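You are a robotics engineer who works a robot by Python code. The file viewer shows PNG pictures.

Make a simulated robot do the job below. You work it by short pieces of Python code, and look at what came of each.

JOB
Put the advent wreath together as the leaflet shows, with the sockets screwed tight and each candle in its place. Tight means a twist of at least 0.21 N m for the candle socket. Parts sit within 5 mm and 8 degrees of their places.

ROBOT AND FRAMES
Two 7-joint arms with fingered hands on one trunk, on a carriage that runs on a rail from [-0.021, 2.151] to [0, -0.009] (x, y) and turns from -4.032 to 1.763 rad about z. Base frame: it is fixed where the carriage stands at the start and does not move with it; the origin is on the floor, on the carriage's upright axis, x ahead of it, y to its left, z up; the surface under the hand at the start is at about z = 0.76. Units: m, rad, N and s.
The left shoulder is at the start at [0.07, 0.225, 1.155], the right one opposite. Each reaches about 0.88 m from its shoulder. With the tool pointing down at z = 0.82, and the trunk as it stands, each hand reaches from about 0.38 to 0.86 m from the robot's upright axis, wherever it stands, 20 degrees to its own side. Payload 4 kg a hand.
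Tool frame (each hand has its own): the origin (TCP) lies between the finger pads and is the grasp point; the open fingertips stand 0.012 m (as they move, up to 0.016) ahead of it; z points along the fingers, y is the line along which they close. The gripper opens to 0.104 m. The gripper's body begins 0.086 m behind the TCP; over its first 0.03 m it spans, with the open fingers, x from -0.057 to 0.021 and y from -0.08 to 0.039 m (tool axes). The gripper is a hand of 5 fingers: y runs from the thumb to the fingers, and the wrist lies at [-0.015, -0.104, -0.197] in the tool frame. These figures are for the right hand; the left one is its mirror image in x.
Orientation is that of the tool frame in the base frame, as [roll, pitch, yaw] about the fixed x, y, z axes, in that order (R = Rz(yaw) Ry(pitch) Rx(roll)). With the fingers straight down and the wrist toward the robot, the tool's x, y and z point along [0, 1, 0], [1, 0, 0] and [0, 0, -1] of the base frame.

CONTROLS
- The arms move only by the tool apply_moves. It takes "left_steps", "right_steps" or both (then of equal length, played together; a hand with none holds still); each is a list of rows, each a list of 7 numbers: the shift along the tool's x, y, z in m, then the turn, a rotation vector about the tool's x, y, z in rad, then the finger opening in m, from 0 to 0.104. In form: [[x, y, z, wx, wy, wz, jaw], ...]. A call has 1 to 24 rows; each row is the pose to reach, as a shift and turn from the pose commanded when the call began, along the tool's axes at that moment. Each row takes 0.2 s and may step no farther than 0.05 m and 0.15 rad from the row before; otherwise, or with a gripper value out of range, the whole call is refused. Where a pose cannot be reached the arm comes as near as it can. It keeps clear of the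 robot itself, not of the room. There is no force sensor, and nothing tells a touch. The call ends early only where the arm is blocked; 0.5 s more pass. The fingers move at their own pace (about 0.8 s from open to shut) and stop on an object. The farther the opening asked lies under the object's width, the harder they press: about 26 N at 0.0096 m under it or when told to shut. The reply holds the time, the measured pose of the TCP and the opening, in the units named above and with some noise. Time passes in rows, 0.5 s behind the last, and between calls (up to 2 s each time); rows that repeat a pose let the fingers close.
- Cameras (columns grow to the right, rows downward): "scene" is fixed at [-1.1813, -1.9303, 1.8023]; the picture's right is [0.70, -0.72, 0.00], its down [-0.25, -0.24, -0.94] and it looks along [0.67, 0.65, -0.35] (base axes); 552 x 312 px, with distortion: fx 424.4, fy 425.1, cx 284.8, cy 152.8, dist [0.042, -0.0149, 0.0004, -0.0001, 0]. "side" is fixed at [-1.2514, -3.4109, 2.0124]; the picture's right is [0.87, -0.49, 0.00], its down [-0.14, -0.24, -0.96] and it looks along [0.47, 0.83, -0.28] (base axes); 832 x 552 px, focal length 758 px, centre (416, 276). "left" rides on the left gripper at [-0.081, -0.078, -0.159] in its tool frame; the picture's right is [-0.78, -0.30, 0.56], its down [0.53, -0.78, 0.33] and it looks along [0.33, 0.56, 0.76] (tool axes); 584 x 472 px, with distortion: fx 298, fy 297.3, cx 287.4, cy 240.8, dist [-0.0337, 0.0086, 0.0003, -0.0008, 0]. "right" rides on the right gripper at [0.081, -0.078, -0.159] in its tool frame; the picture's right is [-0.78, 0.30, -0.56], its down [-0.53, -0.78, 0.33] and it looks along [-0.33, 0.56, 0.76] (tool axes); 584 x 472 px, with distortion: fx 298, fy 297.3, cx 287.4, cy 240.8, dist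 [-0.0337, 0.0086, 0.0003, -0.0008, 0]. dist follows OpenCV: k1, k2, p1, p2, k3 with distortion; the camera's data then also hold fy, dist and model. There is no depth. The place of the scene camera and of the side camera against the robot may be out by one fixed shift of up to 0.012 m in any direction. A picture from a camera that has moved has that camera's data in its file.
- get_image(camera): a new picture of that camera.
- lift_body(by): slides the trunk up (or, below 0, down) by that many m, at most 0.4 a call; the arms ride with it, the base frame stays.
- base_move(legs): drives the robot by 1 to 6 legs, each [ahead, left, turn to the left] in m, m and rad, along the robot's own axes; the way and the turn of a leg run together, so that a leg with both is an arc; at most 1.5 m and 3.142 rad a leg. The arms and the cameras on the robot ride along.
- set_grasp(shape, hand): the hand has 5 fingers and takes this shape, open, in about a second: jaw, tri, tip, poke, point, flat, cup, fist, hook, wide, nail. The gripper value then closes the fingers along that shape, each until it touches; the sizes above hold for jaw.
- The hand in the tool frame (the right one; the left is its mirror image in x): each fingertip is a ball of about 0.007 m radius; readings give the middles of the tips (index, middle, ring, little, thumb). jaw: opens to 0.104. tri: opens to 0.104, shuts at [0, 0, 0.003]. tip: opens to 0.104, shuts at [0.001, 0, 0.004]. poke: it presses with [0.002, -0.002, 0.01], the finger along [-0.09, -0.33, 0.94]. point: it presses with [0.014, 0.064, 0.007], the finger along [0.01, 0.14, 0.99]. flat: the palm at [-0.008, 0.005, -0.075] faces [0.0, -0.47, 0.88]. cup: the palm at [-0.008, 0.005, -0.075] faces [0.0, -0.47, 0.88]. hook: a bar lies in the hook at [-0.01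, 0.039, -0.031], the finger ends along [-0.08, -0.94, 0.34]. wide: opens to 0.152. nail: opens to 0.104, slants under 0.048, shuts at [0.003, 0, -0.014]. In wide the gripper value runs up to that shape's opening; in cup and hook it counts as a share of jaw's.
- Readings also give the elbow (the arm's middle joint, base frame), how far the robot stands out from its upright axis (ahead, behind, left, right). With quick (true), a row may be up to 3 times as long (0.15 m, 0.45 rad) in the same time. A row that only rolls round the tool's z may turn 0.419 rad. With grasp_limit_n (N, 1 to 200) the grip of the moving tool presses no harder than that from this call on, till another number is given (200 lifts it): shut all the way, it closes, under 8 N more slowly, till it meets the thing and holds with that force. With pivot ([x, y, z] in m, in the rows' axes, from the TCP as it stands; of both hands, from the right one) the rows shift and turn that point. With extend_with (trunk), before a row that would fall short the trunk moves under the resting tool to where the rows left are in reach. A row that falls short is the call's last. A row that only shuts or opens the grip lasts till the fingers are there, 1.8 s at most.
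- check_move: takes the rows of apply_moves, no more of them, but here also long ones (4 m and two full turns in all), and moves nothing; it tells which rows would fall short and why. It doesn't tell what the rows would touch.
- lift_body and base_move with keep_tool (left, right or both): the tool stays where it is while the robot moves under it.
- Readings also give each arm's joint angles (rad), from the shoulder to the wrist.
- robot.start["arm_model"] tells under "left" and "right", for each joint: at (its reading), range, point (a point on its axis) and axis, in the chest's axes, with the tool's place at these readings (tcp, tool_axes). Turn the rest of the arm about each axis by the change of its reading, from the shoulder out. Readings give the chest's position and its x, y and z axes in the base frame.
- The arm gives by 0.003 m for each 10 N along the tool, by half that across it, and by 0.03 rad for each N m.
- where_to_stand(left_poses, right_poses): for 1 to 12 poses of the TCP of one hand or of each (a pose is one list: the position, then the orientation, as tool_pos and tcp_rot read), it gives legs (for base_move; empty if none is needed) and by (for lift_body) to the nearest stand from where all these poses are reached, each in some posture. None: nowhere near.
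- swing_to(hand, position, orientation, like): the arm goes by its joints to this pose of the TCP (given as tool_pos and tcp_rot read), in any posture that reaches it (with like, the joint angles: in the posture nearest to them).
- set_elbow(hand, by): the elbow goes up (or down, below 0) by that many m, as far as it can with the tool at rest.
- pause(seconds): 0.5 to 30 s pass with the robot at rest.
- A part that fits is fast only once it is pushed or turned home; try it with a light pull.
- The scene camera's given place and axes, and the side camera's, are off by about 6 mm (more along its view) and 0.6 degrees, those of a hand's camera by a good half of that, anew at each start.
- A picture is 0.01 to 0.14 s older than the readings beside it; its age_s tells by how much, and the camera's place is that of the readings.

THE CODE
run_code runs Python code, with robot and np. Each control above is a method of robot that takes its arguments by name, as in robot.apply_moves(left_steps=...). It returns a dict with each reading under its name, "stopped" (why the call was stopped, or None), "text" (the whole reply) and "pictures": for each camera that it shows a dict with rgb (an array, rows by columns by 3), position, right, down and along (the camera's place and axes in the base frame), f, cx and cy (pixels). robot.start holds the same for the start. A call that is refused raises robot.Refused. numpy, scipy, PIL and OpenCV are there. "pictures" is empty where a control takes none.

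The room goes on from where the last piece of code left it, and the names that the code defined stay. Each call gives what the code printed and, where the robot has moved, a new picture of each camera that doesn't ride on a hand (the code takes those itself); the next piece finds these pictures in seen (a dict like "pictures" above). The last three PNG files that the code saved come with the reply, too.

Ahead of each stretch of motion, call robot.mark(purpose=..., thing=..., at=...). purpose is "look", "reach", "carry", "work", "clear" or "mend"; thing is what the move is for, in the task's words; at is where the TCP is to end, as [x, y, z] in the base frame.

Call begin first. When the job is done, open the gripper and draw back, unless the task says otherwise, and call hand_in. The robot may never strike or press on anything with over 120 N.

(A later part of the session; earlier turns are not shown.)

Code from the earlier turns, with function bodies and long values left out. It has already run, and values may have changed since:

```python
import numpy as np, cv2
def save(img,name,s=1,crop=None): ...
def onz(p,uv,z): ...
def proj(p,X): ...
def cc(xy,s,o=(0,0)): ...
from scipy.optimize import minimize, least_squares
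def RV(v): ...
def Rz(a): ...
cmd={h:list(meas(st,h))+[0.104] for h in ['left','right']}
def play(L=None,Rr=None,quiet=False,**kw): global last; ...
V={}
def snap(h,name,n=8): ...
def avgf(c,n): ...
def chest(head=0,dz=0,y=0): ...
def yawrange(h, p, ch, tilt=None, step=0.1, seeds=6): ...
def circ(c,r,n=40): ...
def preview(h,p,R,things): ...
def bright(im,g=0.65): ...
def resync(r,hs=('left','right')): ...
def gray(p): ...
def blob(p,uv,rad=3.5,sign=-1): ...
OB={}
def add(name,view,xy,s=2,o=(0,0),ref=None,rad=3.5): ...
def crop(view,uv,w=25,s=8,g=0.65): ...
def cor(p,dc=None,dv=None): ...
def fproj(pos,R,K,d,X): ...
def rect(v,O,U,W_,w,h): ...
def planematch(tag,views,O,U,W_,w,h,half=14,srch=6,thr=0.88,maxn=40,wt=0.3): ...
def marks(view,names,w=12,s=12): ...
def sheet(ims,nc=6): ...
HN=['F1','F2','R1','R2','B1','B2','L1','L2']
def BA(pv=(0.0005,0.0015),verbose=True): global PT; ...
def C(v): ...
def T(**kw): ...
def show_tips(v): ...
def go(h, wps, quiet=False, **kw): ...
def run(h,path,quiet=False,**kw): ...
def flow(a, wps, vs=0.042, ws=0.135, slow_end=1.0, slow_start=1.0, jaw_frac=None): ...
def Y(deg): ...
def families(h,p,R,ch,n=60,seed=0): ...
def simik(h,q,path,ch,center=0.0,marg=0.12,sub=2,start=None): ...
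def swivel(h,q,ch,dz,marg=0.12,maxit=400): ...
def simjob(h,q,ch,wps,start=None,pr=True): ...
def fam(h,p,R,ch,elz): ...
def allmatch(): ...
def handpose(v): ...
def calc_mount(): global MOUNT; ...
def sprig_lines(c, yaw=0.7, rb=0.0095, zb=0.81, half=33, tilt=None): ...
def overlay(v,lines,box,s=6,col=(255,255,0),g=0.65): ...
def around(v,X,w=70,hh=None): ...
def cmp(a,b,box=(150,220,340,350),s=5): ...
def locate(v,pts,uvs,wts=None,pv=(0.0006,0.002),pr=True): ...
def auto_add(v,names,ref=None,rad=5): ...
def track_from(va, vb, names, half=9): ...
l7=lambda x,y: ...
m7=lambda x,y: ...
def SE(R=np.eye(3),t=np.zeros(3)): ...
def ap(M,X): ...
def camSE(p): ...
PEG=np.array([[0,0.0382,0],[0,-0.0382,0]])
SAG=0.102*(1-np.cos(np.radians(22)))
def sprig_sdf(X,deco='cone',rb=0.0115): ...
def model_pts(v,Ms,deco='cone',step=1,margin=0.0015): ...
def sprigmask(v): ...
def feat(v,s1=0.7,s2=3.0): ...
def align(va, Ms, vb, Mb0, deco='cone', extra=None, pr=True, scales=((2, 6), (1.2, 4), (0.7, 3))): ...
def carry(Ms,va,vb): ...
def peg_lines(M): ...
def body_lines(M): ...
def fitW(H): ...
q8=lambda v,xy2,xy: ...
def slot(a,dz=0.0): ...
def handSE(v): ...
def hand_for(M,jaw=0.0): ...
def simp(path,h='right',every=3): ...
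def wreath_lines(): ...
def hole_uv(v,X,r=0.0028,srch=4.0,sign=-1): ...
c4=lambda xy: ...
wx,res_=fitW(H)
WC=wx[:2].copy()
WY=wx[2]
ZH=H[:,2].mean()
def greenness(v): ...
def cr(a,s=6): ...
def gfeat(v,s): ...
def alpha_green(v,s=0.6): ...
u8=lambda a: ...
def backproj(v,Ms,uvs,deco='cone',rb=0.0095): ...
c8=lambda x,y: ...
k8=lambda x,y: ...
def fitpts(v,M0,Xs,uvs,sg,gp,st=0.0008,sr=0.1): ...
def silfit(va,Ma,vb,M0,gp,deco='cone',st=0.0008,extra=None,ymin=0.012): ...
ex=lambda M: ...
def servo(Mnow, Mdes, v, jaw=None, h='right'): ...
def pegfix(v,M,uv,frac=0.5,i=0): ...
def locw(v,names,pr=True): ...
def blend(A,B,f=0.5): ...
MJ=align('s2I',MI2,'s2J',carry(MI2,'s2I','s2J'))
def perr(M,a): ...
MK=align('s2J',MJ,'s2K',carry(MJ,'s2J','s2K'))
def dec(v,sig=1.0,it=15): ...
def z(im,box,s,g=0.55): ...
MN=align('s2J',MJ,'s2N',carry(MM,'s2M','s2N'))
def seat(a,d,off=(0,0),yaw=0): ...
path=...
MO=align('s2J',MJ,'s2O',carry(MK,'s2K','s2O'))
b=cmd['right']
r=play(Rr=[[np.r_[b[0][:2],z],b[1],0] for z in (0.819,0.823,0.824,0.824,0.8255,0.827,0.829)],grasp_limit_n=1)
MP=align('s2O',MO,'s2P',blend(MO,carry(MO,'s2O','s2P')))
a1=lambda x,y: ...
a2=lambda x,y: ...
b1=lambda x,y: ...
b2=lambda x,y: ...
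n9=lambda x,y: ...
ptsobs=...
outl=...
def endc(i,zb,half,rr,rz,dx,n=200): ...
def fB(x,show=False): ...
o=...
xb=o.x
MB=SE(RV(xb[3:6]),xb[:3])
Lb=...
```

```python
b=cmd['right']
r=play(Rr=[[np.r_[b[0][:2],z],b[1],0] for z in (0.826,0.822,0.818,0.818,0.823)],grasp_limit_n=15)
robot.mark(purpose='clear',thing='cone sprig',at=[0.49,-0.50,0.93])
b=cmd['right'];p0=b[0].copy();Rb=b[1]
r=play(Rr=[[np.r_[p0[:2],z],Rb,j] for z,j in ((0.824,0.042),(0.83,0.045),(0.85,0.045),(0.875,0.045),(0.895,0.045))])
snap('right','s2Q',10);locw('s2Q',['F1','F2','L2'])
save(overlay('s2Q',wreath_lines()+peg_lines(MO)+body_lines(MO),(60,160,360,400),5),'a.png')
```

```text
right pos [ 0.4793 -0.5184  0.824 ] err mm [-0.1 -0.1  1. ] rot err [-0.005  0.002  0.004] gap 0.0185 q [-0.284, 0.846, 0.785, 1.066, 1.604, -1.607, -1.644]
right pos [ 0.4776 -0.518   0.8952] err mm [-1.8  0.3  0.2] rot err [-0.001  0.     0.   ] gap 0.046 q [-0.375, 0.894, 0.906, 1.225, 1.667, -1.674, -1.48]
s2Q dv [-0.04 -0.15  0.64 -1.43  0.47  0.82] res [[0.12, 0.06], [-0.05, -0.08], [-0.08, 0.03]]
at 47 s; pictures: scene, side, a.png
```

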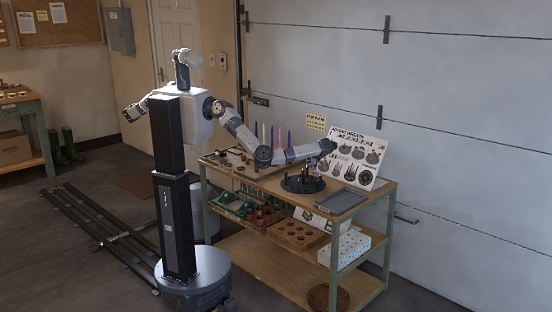

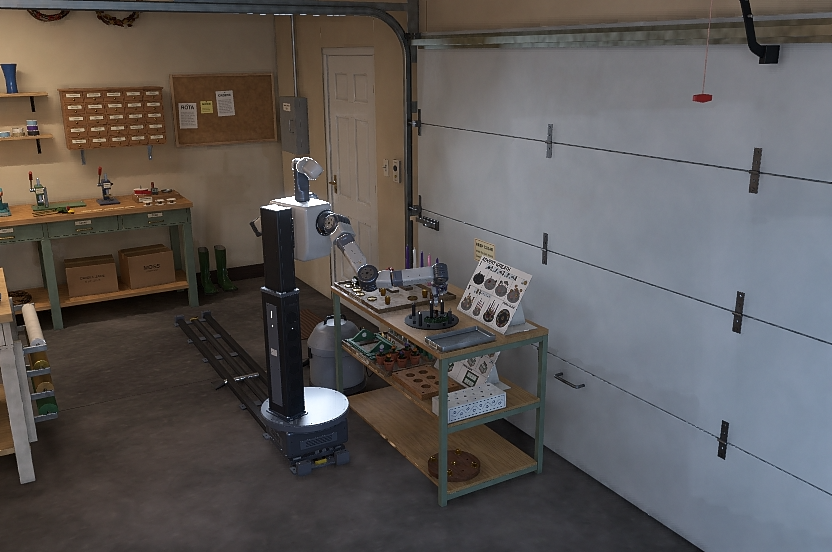

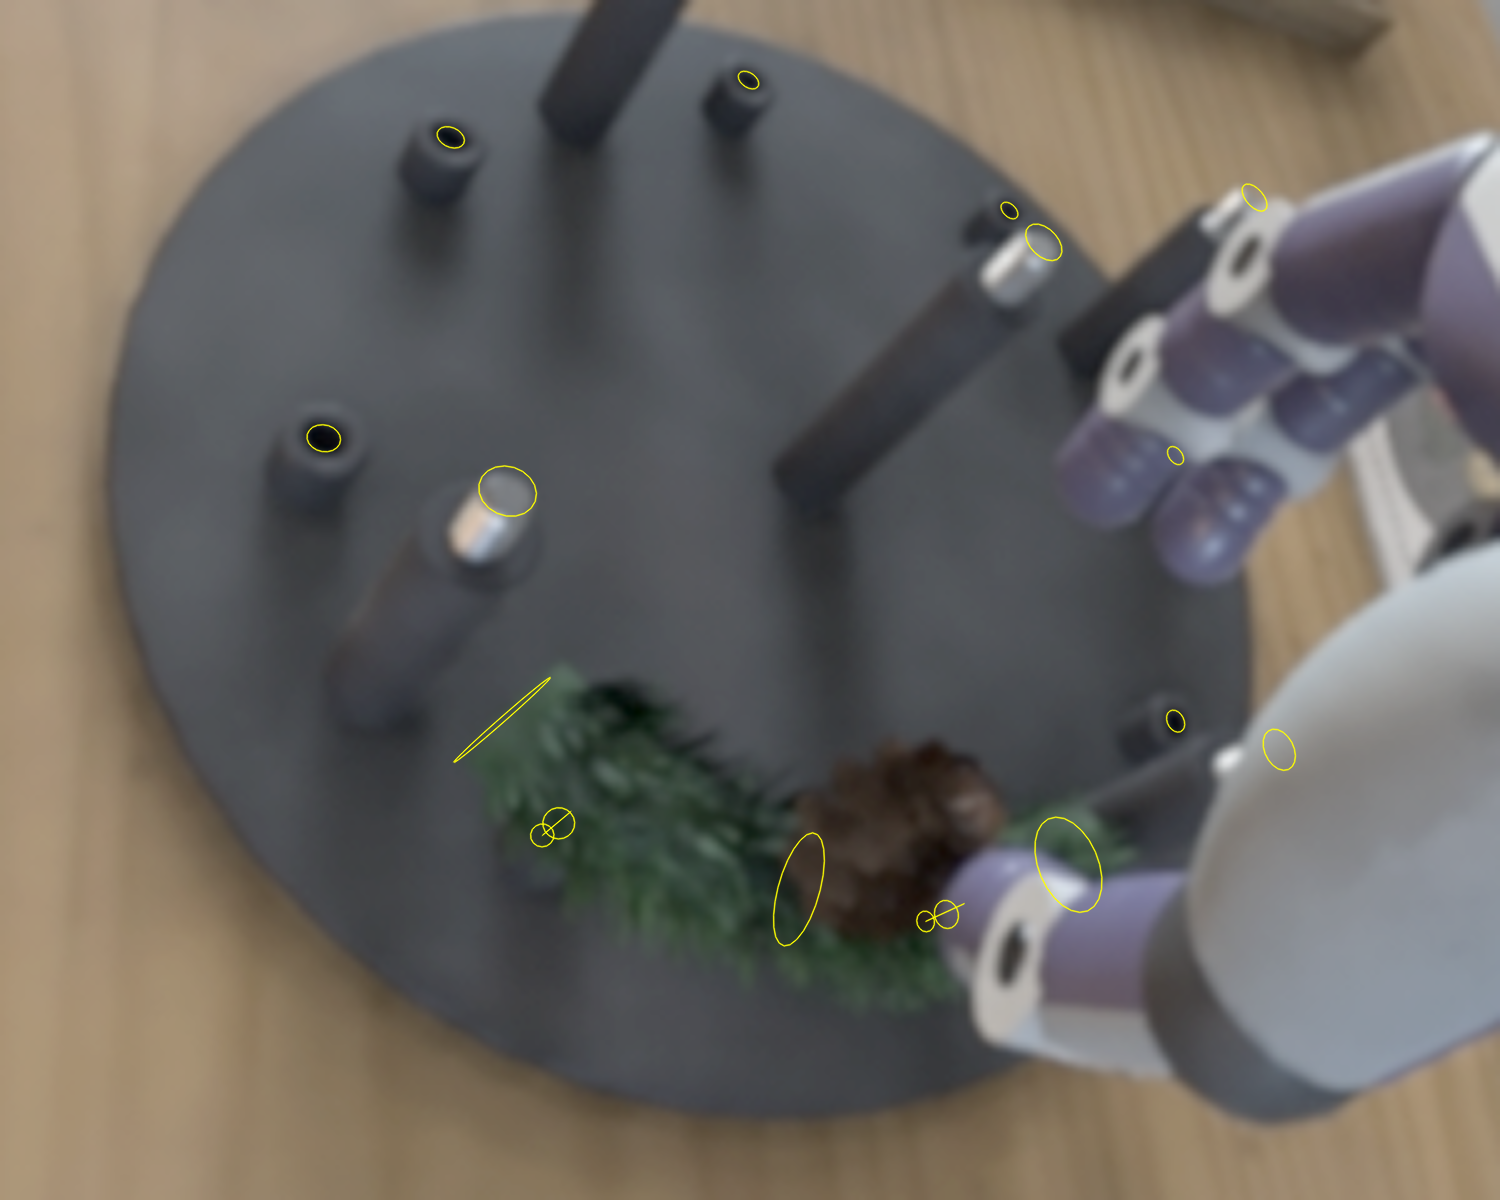

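```python
robot.mark(purpose='reach',thing='bow sprig',at=[0.635,0.256,0.833])
Rg=Y(10)
path=flow(cmd['right'],[[[0.50,-0.48,0.925],Y(55),0.05],[[0.58,-0.22,0.935],Y(30),0.06],[[0.60,0.15,0.925],Y(12),0.08],[[0.634,0.2565,0.90],Rg,0.08],[[0.634,0.2565,0.875],Rg,0.08]],vs=0.047)
o=simp(path);print(len(path))
r=run('right',path);print(r['right_elbow'])
snap('right','b1',12)
save(bright(V['b1']['rgb']),'a.png',2)
```

```text
0 [-0.38  0.89  0.9   1.3   1.64 -1.64 -1.4 ] [ 0.15 -0.48  1.04] 0.0000 m 0.36
3 [-0.37  0.89  0.73  1.73  1.43 -1.43 -0.8 ] [ 0.16 -0.47  1.04] 0.0001 m 0.57
6 [-0.15  0.92  0.33  1.97  1.11 -1.27 -0.17] [ 0.2  -0.46  1.03] 0.0001 m 0.54
9 [ 0.25  0.78 -0.17  2.05  0.7  -1.4   0.31] [ 0.28 -0.4   1.  ] 0.0001 m 0.47
12 [ 0.52  0.46 -0.49  1.94  0.35 -1.58  0.56] [ 0.34 -0.28  0.97] 0.0001 m 0.43
15 [ 0.7   0.12 -0.68  1.62  0.09 -1.61  0.75] [ 0.36 -0.15  0.98] 0.0000 m 0.39
18 [ 0.88 -0.16 -0.75  1.03 -0.01 -1.37  0.87] [ 0.37 -0.05  1.03] 0.0001 m 0.24
19 [ 0.87 -0.18 -0.76  0.98 -0.02 -1.33  0.88] [ 0.36 -0.05  1.03] 0.0000 m 0.23
20
right pos [0.6346 0.2556 0.8755] err mm [ 0.6 -0.9  0.5] rot err [-0.004 -0.     0.002] gap 0.0789 q [0.984, -0.086, -1.016, 0.984, 0.211, -1.314, 1.025]
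[0.392, -0.066, 1.0563]
at 52 s; pictures: scene, side, a.png
```

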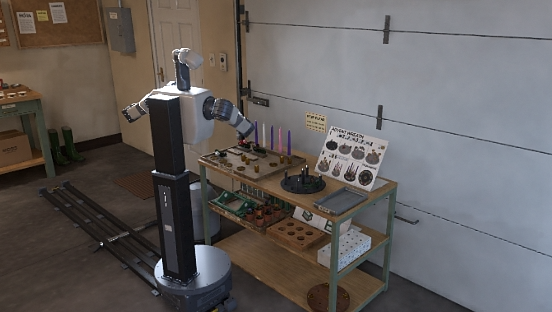

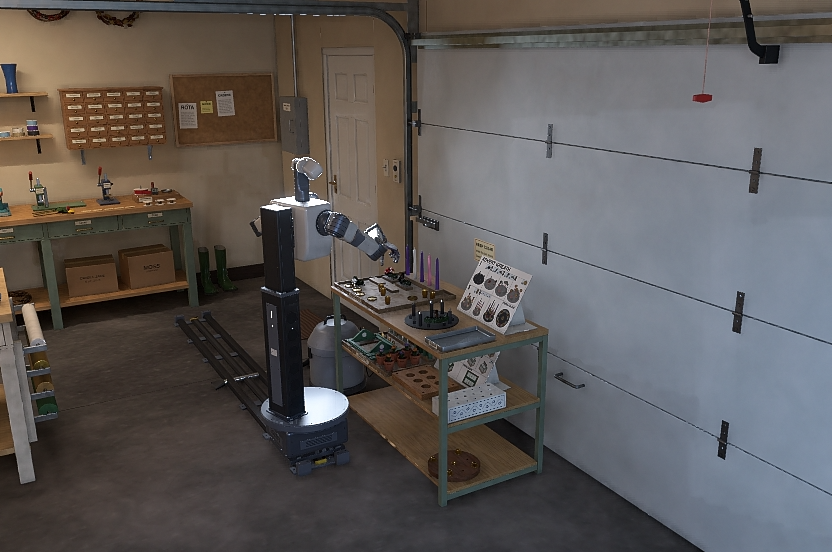

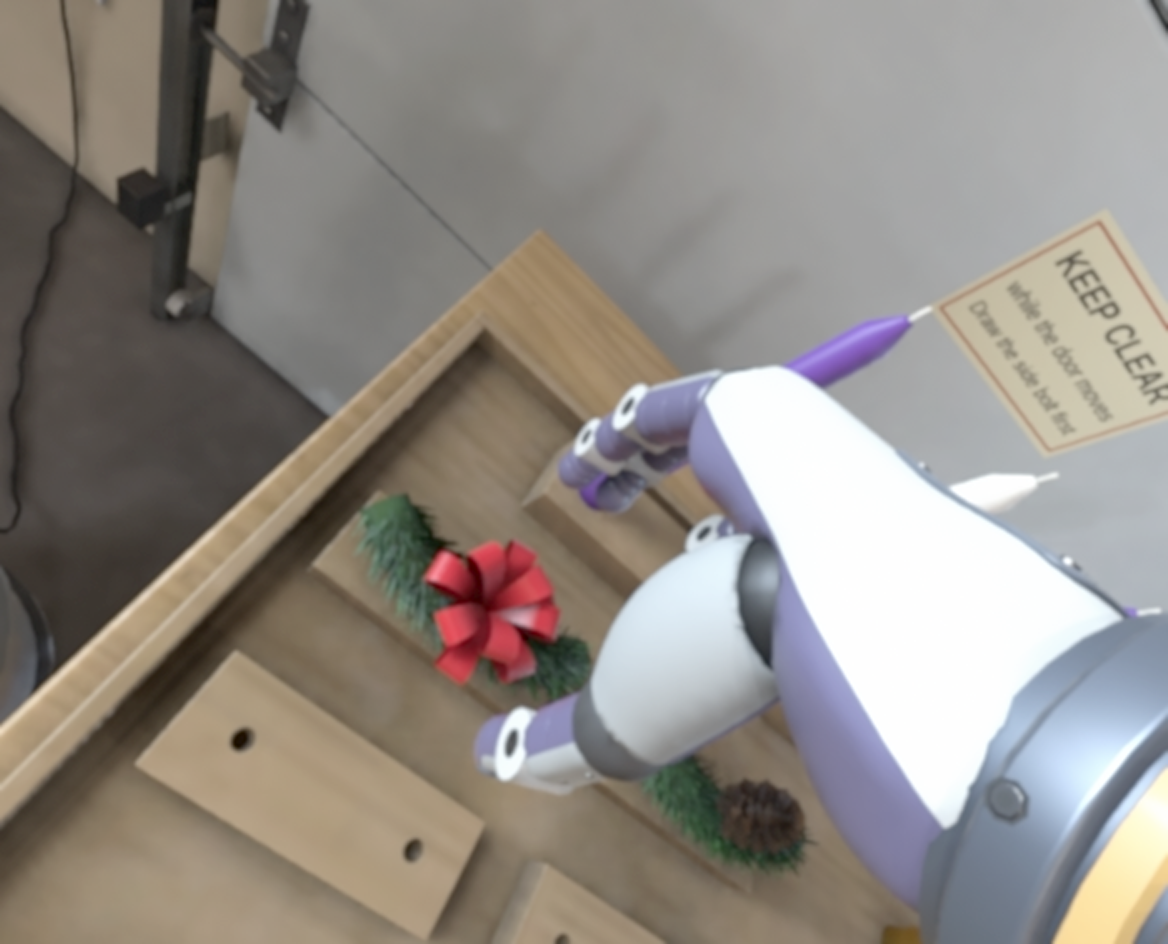

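```python
add('h1','b1',(413,850));add('h2','b1',(242,739))
for n in ['h1','h2']:
    for v in list(OB[n]):
        u,s_=hole_uv(v,PT[n],r=0.003,srch=3);d=u-OB[n][v];print(n,v,np.round(d,2))
for n,xy in dict(w4=(1058,475),w3=(1161,609),e1=(426,939),e2=(485,827),sBL=(934,307),sTL=(1104,208),sBR=(1049,458)).items(): add(n,'b1',xy)
BA(verbose=False);allmatch();BA();calc_mount()
def refit():
    global wx,WC,WY,ZH
    H=np.array([PT[n] for n in HN]);wx,res_=fitW(H);WC=wx[:2].copy();WY=wx[2];ZH=H[:,2].mean();print(wx,ZH)
refit()
ZS=PT['h1'][2]
print('h',PT['h1'],PT['h2'])
print('empty stand',[onz(C('b1'),cc(xy,2),ZS) for xy in [(135,764),(236,652),(485,827),(426,939)]])
print('bow stand',[onz(C('b1'),cc(xy,2),ZS) for xy in [(313,567),(380,490)]],onz(C('s2A'),cc((301,368),2),ZS),onz(C('s2G'),cc((274,436),2),ZS))
print('bow',T(r3=(285,42),l1=(635,392),r4=(115,335),b1=(492,612)))
save(bright(V['b1']['rgb']),'b.png',9,(150,235,310,360))
```

```text
h1 l0 [-0.01  0.09]
h1 l1 [0.06 0.12]
h1 l2 [ 0.06 -0.02]
h1 r3 [-0.11 -0.01]
h1 r4 [0.01 0.09]
h1 s2A [-0.05  0.26]
h1 s2C [0.01 0.18]
h1 s2D [0.01 0.27]
h1 s2E [0.07 0.26]
h1 s2F [0.07 0.36]
h1 s2G [-0.1   0.18]
h1 b1 [-1.01 -0.21]
h2 l0 [0.07 0.1 ]
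h2 l1 [0.06 0.07]
h2 l2 [-0.    0.05]
h2 r3 [-0.06 -0.01]
h2 b1 [-0.56  0.15]
lf_ 69 {'leaf': 64, 'r0': 11, 'r1': 56, 'r2': 3, 'r3': 0, 'r4': 11, 's2A': 4, 's2C': 9, 's2D': 3, 's2E': 4, 's2F': 3, 's2G': 6, 's2H': 13, 's2I': 7, 's2J': 7, 's2K': 7, 's2L': 8, 's2M': 7, 's2N': 6, 's2O': 9, 's2P': 7, 's2Q': 5, 'b1': 0}
sg_ 26 {'leaf': 1, 'r0': 1, 'l0': 19, 'r1': 0, 'l1': 5, 'r2': 0, 'l2': 0, 'r3': 26, 'r4': 9, 's2A': 0, 's2C': 5, 's2D': 0, 's2E': 0, 's2F': 0, 's2G': 3, 's2H': 22, 's2I': 22, 's2J': 22, 's2K': 23, 's2L': 21, 's2M': 20, 's2N': 20, 's2O': 22, 's2P': 22, 's2Q': 21, 'b1': 16}
DC [-1.2826  5.404   4.9502  0.2168 -0.4059  0.0913] [1.5565 0.371  1.084  1.5831 3.7586 3.3893]
sd [1.03 0.96 1.08 1.46 1.69 1.29 0.93 0.68 0.88 0.93 0.59 0.73]
b1 25 med 0.04 dv [-0.15  0.98  0.39 -1.02 -1.1  -0.1 ] [('w3', [-1.1, 0.8]), ('sTL', [0.3, 1.2]), ('e2', [0.0, -1.6])]
l0 29 med 0.08 dv [ 0.21 -0.18  0.53  0.41  0.86  0.55] [('w4', [-1.1, 0.3]), ('sBR', [-0.2, -1.2])]
l1 13 med 0.22 dv [-0.27  0.31 -0.39 -0.44 -0.99 -0.76] [('sTL', [-0.6, 0.9])]
l2 5 med 0.23 dv [ 0.02  0.02 -0.    0.06  0.07  0.22] [('e2', [-1.8, -0.3])]
leaf 69 med 0.03 dv [ 0.22 -0.13 -0.14  1.05 -0.64 -0.39] []
r0 24 med 0.11 dv [-0.11 -0.37  0.13  2.11 -1.11  0.48] []
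r1 71 med 0.04 dv [ 0.34  0.11  0.64 -0.8   0.73  0.02] []
r2 17 med 0.24 dv [ 0.21  0.58 -0.2  -2.37 -0.16 -0.92] []
r3 39 med 0.04 dv [ 0.07  0.38 -0.57  0.1  -0.18 -0.82] [('e1', [1.0, -0.8]), ('e2', [0.5, -1.2]), ('e3', [-1.2, 0.5])]
r4 31 med 0.08 dv [-0.24 -0.06 -0.37 -0.01  1.1  -0.88] [('e3', [-1.2, 0.0])]
s2A 10 med 0.06 dv [ 0.05 -0.28 -0.08  0.25  0.02  0.86] []
s2C 22 med 0.1 dv [ 0.05 -0.25 -0.21  0.29  1.03  0.12] []
s2D 9 med 0.1 dv [ 0.11 -0.48  0.42  1.06 -1.46  0.47] []
s2E 10 med 0.14 dv [-0.76  0.45 -0.96 -1.3  -0.59  0.61] []
s2F 9 med 0.14 dv [ 0.32 -0.8   0.66  1.64 -1.29  0.54] []
s2G 16 med 0.15 dv [-0.03  0.63  0.41 -2.1   0.13 -0.51] []
s2H 42 med 0.04 dv [-0.48 -0.25 -0.74  2.43  0.92 -1.18] []
s2I 29 med 0.04 dv [-0.    0.45 -0.    0.91 -0.13  0.76] []
s2J 29 med 0.03 dv [ 0.24  0.43 -0.05  0.11  0.59 -0.29] []
s2K 30 med 0.04 dv [-0.67  0.28  0.69  0.95 -0.83  1.02] []
s2L 29 med 0.04 dv [ 0.4  -0.13  0.03 -2.55  1.21  0.81] []
s2M 27 med 0.04 dv [ 0.2  -0.34 -0.14 -0.65  0.56 -0.01] []
s2N 26 med 0.04 dv [-0.36  0.43  0.04  1.82  0.01 -0.36] []
s2O 31 med 0.05 dv [ 0.64 -0.46 -0.25 -1.52  0.63  0.17] []
s2P 29 med 0.04 dv [-0.05 -0.83  0.29 -0.2  -0.06  0.15] []
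s2Q 26 med 0.03 dv [ 0.04 -0.35  0.05  0.04  1.15 -0.05] []
[ 0.5126 -0.4222 -0.2899  0.1021 -0.0005] 0.7806125655009664
h [0.5605 0.2183 0.7833] [0.5598 0.2948 0.7834]
empty stand [array([0.5379, 0.3163, 0.7833]), array([0.5809, 0.3164, 0.7833]), array([0.581 , 0.1957, 0.7833]), array([0.5394, 0.1962, 0.7833])]
bow stand [array([0.6218, 0.3164, 0.7833]), array([0.6665, 0.3174, 0.7833])] [0.6218 0.1973 0.7833] [0.6252 0.1968 0.7833]
bow (array([0.6346, 0.257 , 0.8312]), [0.0008, 0.0008, 0.0007, 0.0004])
at 52 s; pictures: b.png
```

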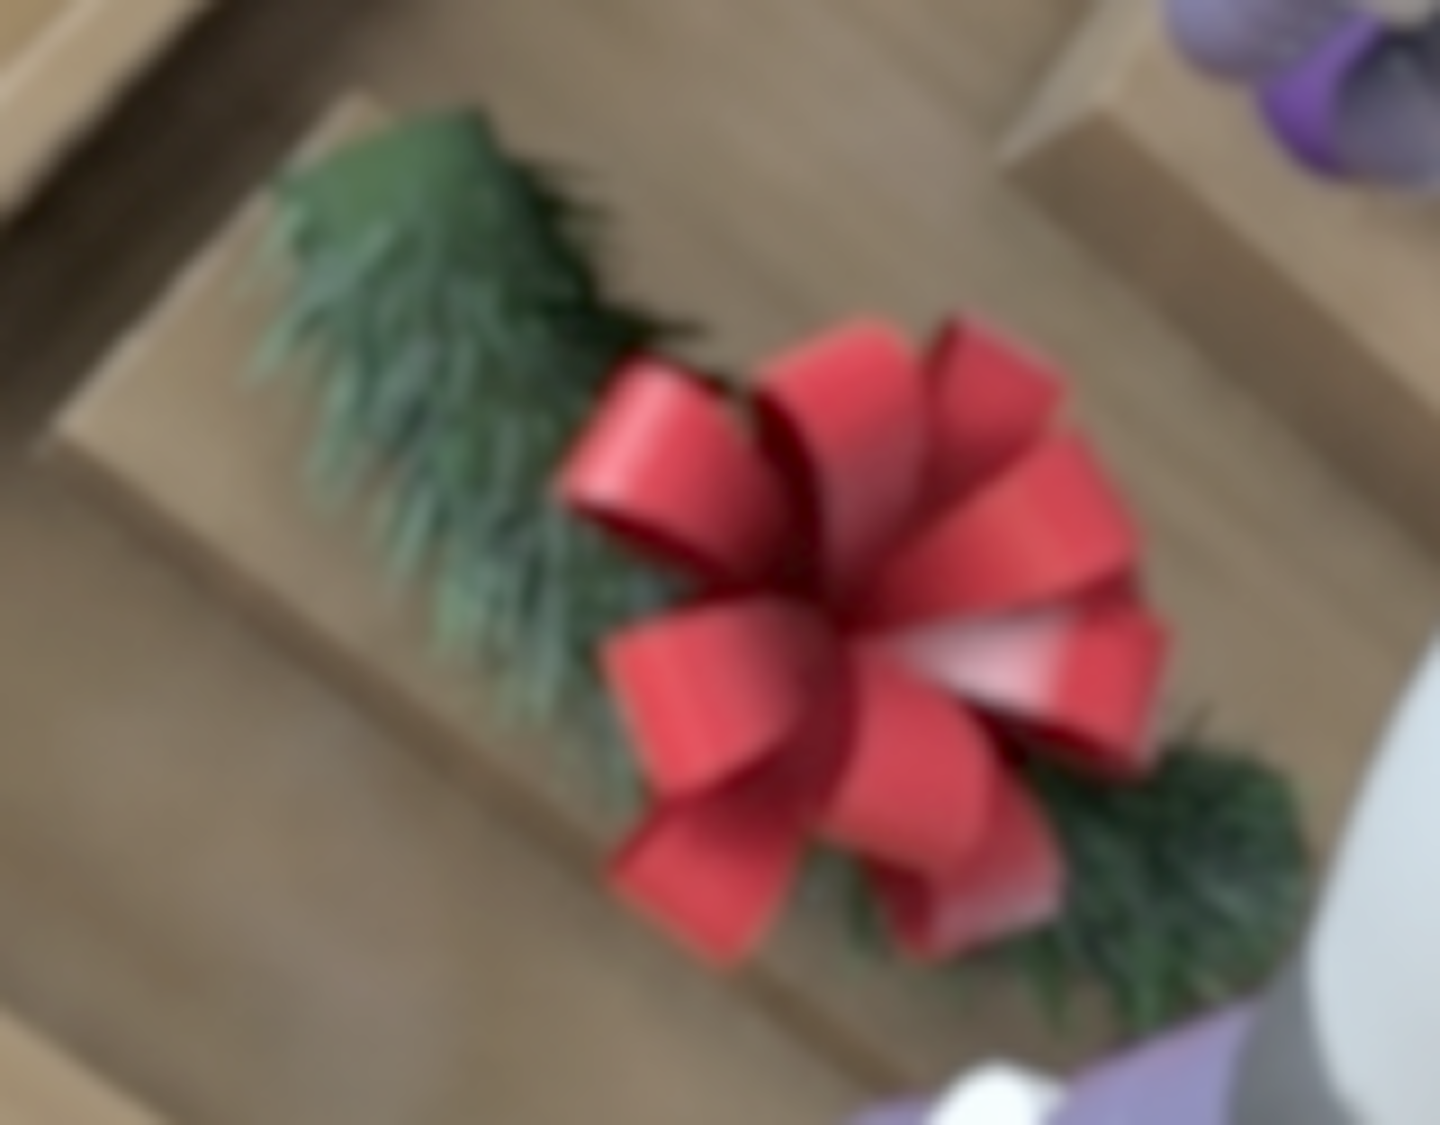

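```python
g=np.array([0.6355,0.257,0.830])
r=run('right',[[np.r_[g[:2],z],Rg,0.072] for z in (0.865,0.848,0.836,0.831,0.830)])
snap('right','b2',12)
r=play(Rr=[[g,Rg,0.0]],grasp_limit_n=8);print(r['right_fingertips'])
snap('right','b3',12)
save(cmp('b2','b3',(150,210,340,350)),'a.png')
```

```text
right pos [0.636  0.2562 0.8313] err mm [ 0.5 -0.8  1.3] rot err [-0.004 -0.     0.002] gap 0.0724 q [1.038, -0.073, -1.255, 0.867, 0.358, -1.166, 1.159]
right pos [0.636  0.2563 0.8308] err mm [ 0.5 -0.7  0.8] rot err [-0.004 -0.     0.002] gap 0.0415 q [1.038, -0.073, -1.255, 0.866, 0.358, -1.164, 1.159]
[[0.0084, 0.0259, 0.0038], [-0.0091, 0.0265, 0.0035], [-0.0251, -0.0071, -0.0572], [-0.0361, -0.0075, -0.0631], [0.0006, -0.0297, 0.0024]]
at 55 s; pictures: scene, side, a.png
```

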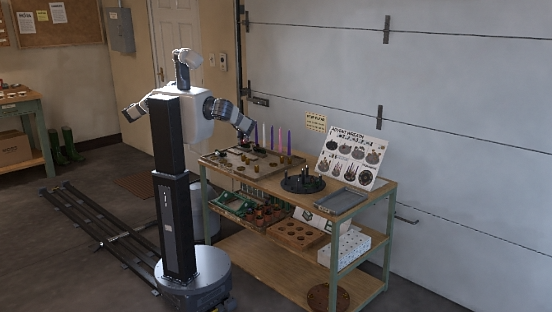

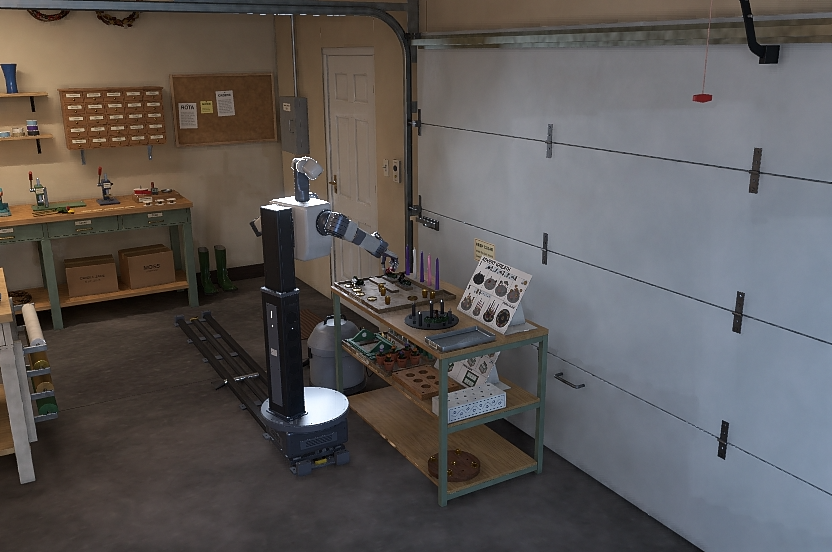

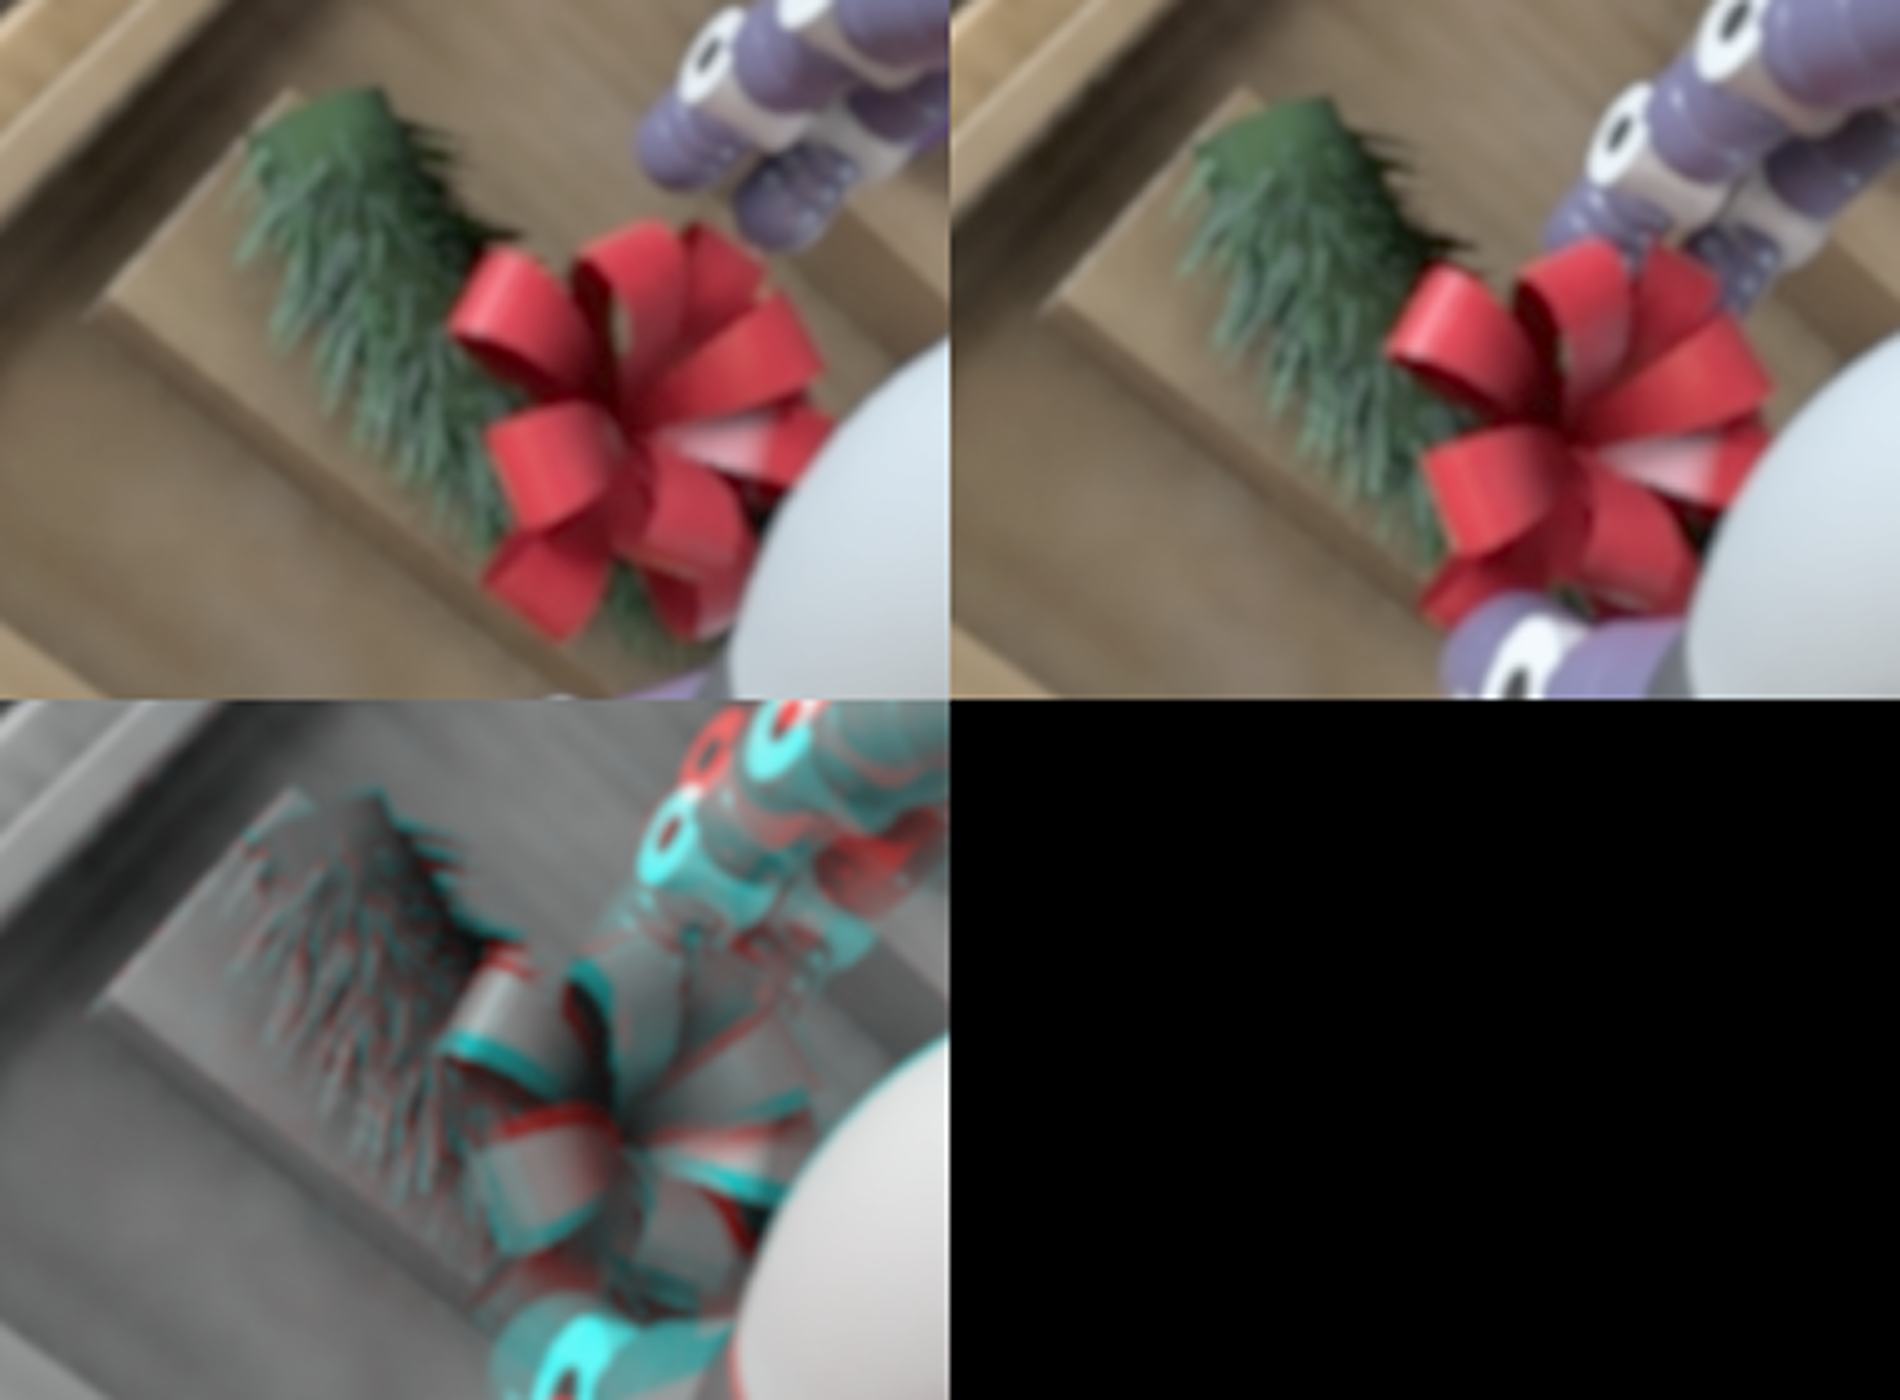

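```python
robot.mark(purpose='carry',thing='bow sprig',at=[0.414,-0.393,0.83])
g2=g+np.array([0.002,0.0004,0])
r=play(Rr=[[g2+[0,0,d],Rg,0.0] for d in (0.0,0.003,0.007,0.012,0.02,0.035,0.05,0.06)],grasp_limit_n=12);print(r['right_fingertips'])
snap('right','b4',12)
save(cmp('b2','b4',(130,210,320,350)),'a.png');save(bright(V['b4']['rgb']),'b.png',2)
```

```text
right pos [0.6376 0.2592 0.8893] err mm [ 0.1  1.8 -0.7] rot err [-0.004 -0.001  0.005] gap 0.0398 q [1.222, -0.012, -1.442, 0.984, 0.597, -1.234, 1.244]
[[0.0084, 0.0259, 0.0038], [-0.0081, 0.025, 0.0032], [-0.0255, -0.0043, -0.0666], [-0.0373, -0.0058, -0.0694], [0.0006, -0.0297, 0.0024]]
at 57 s; pictures: scene, side, a.png, b.png
```

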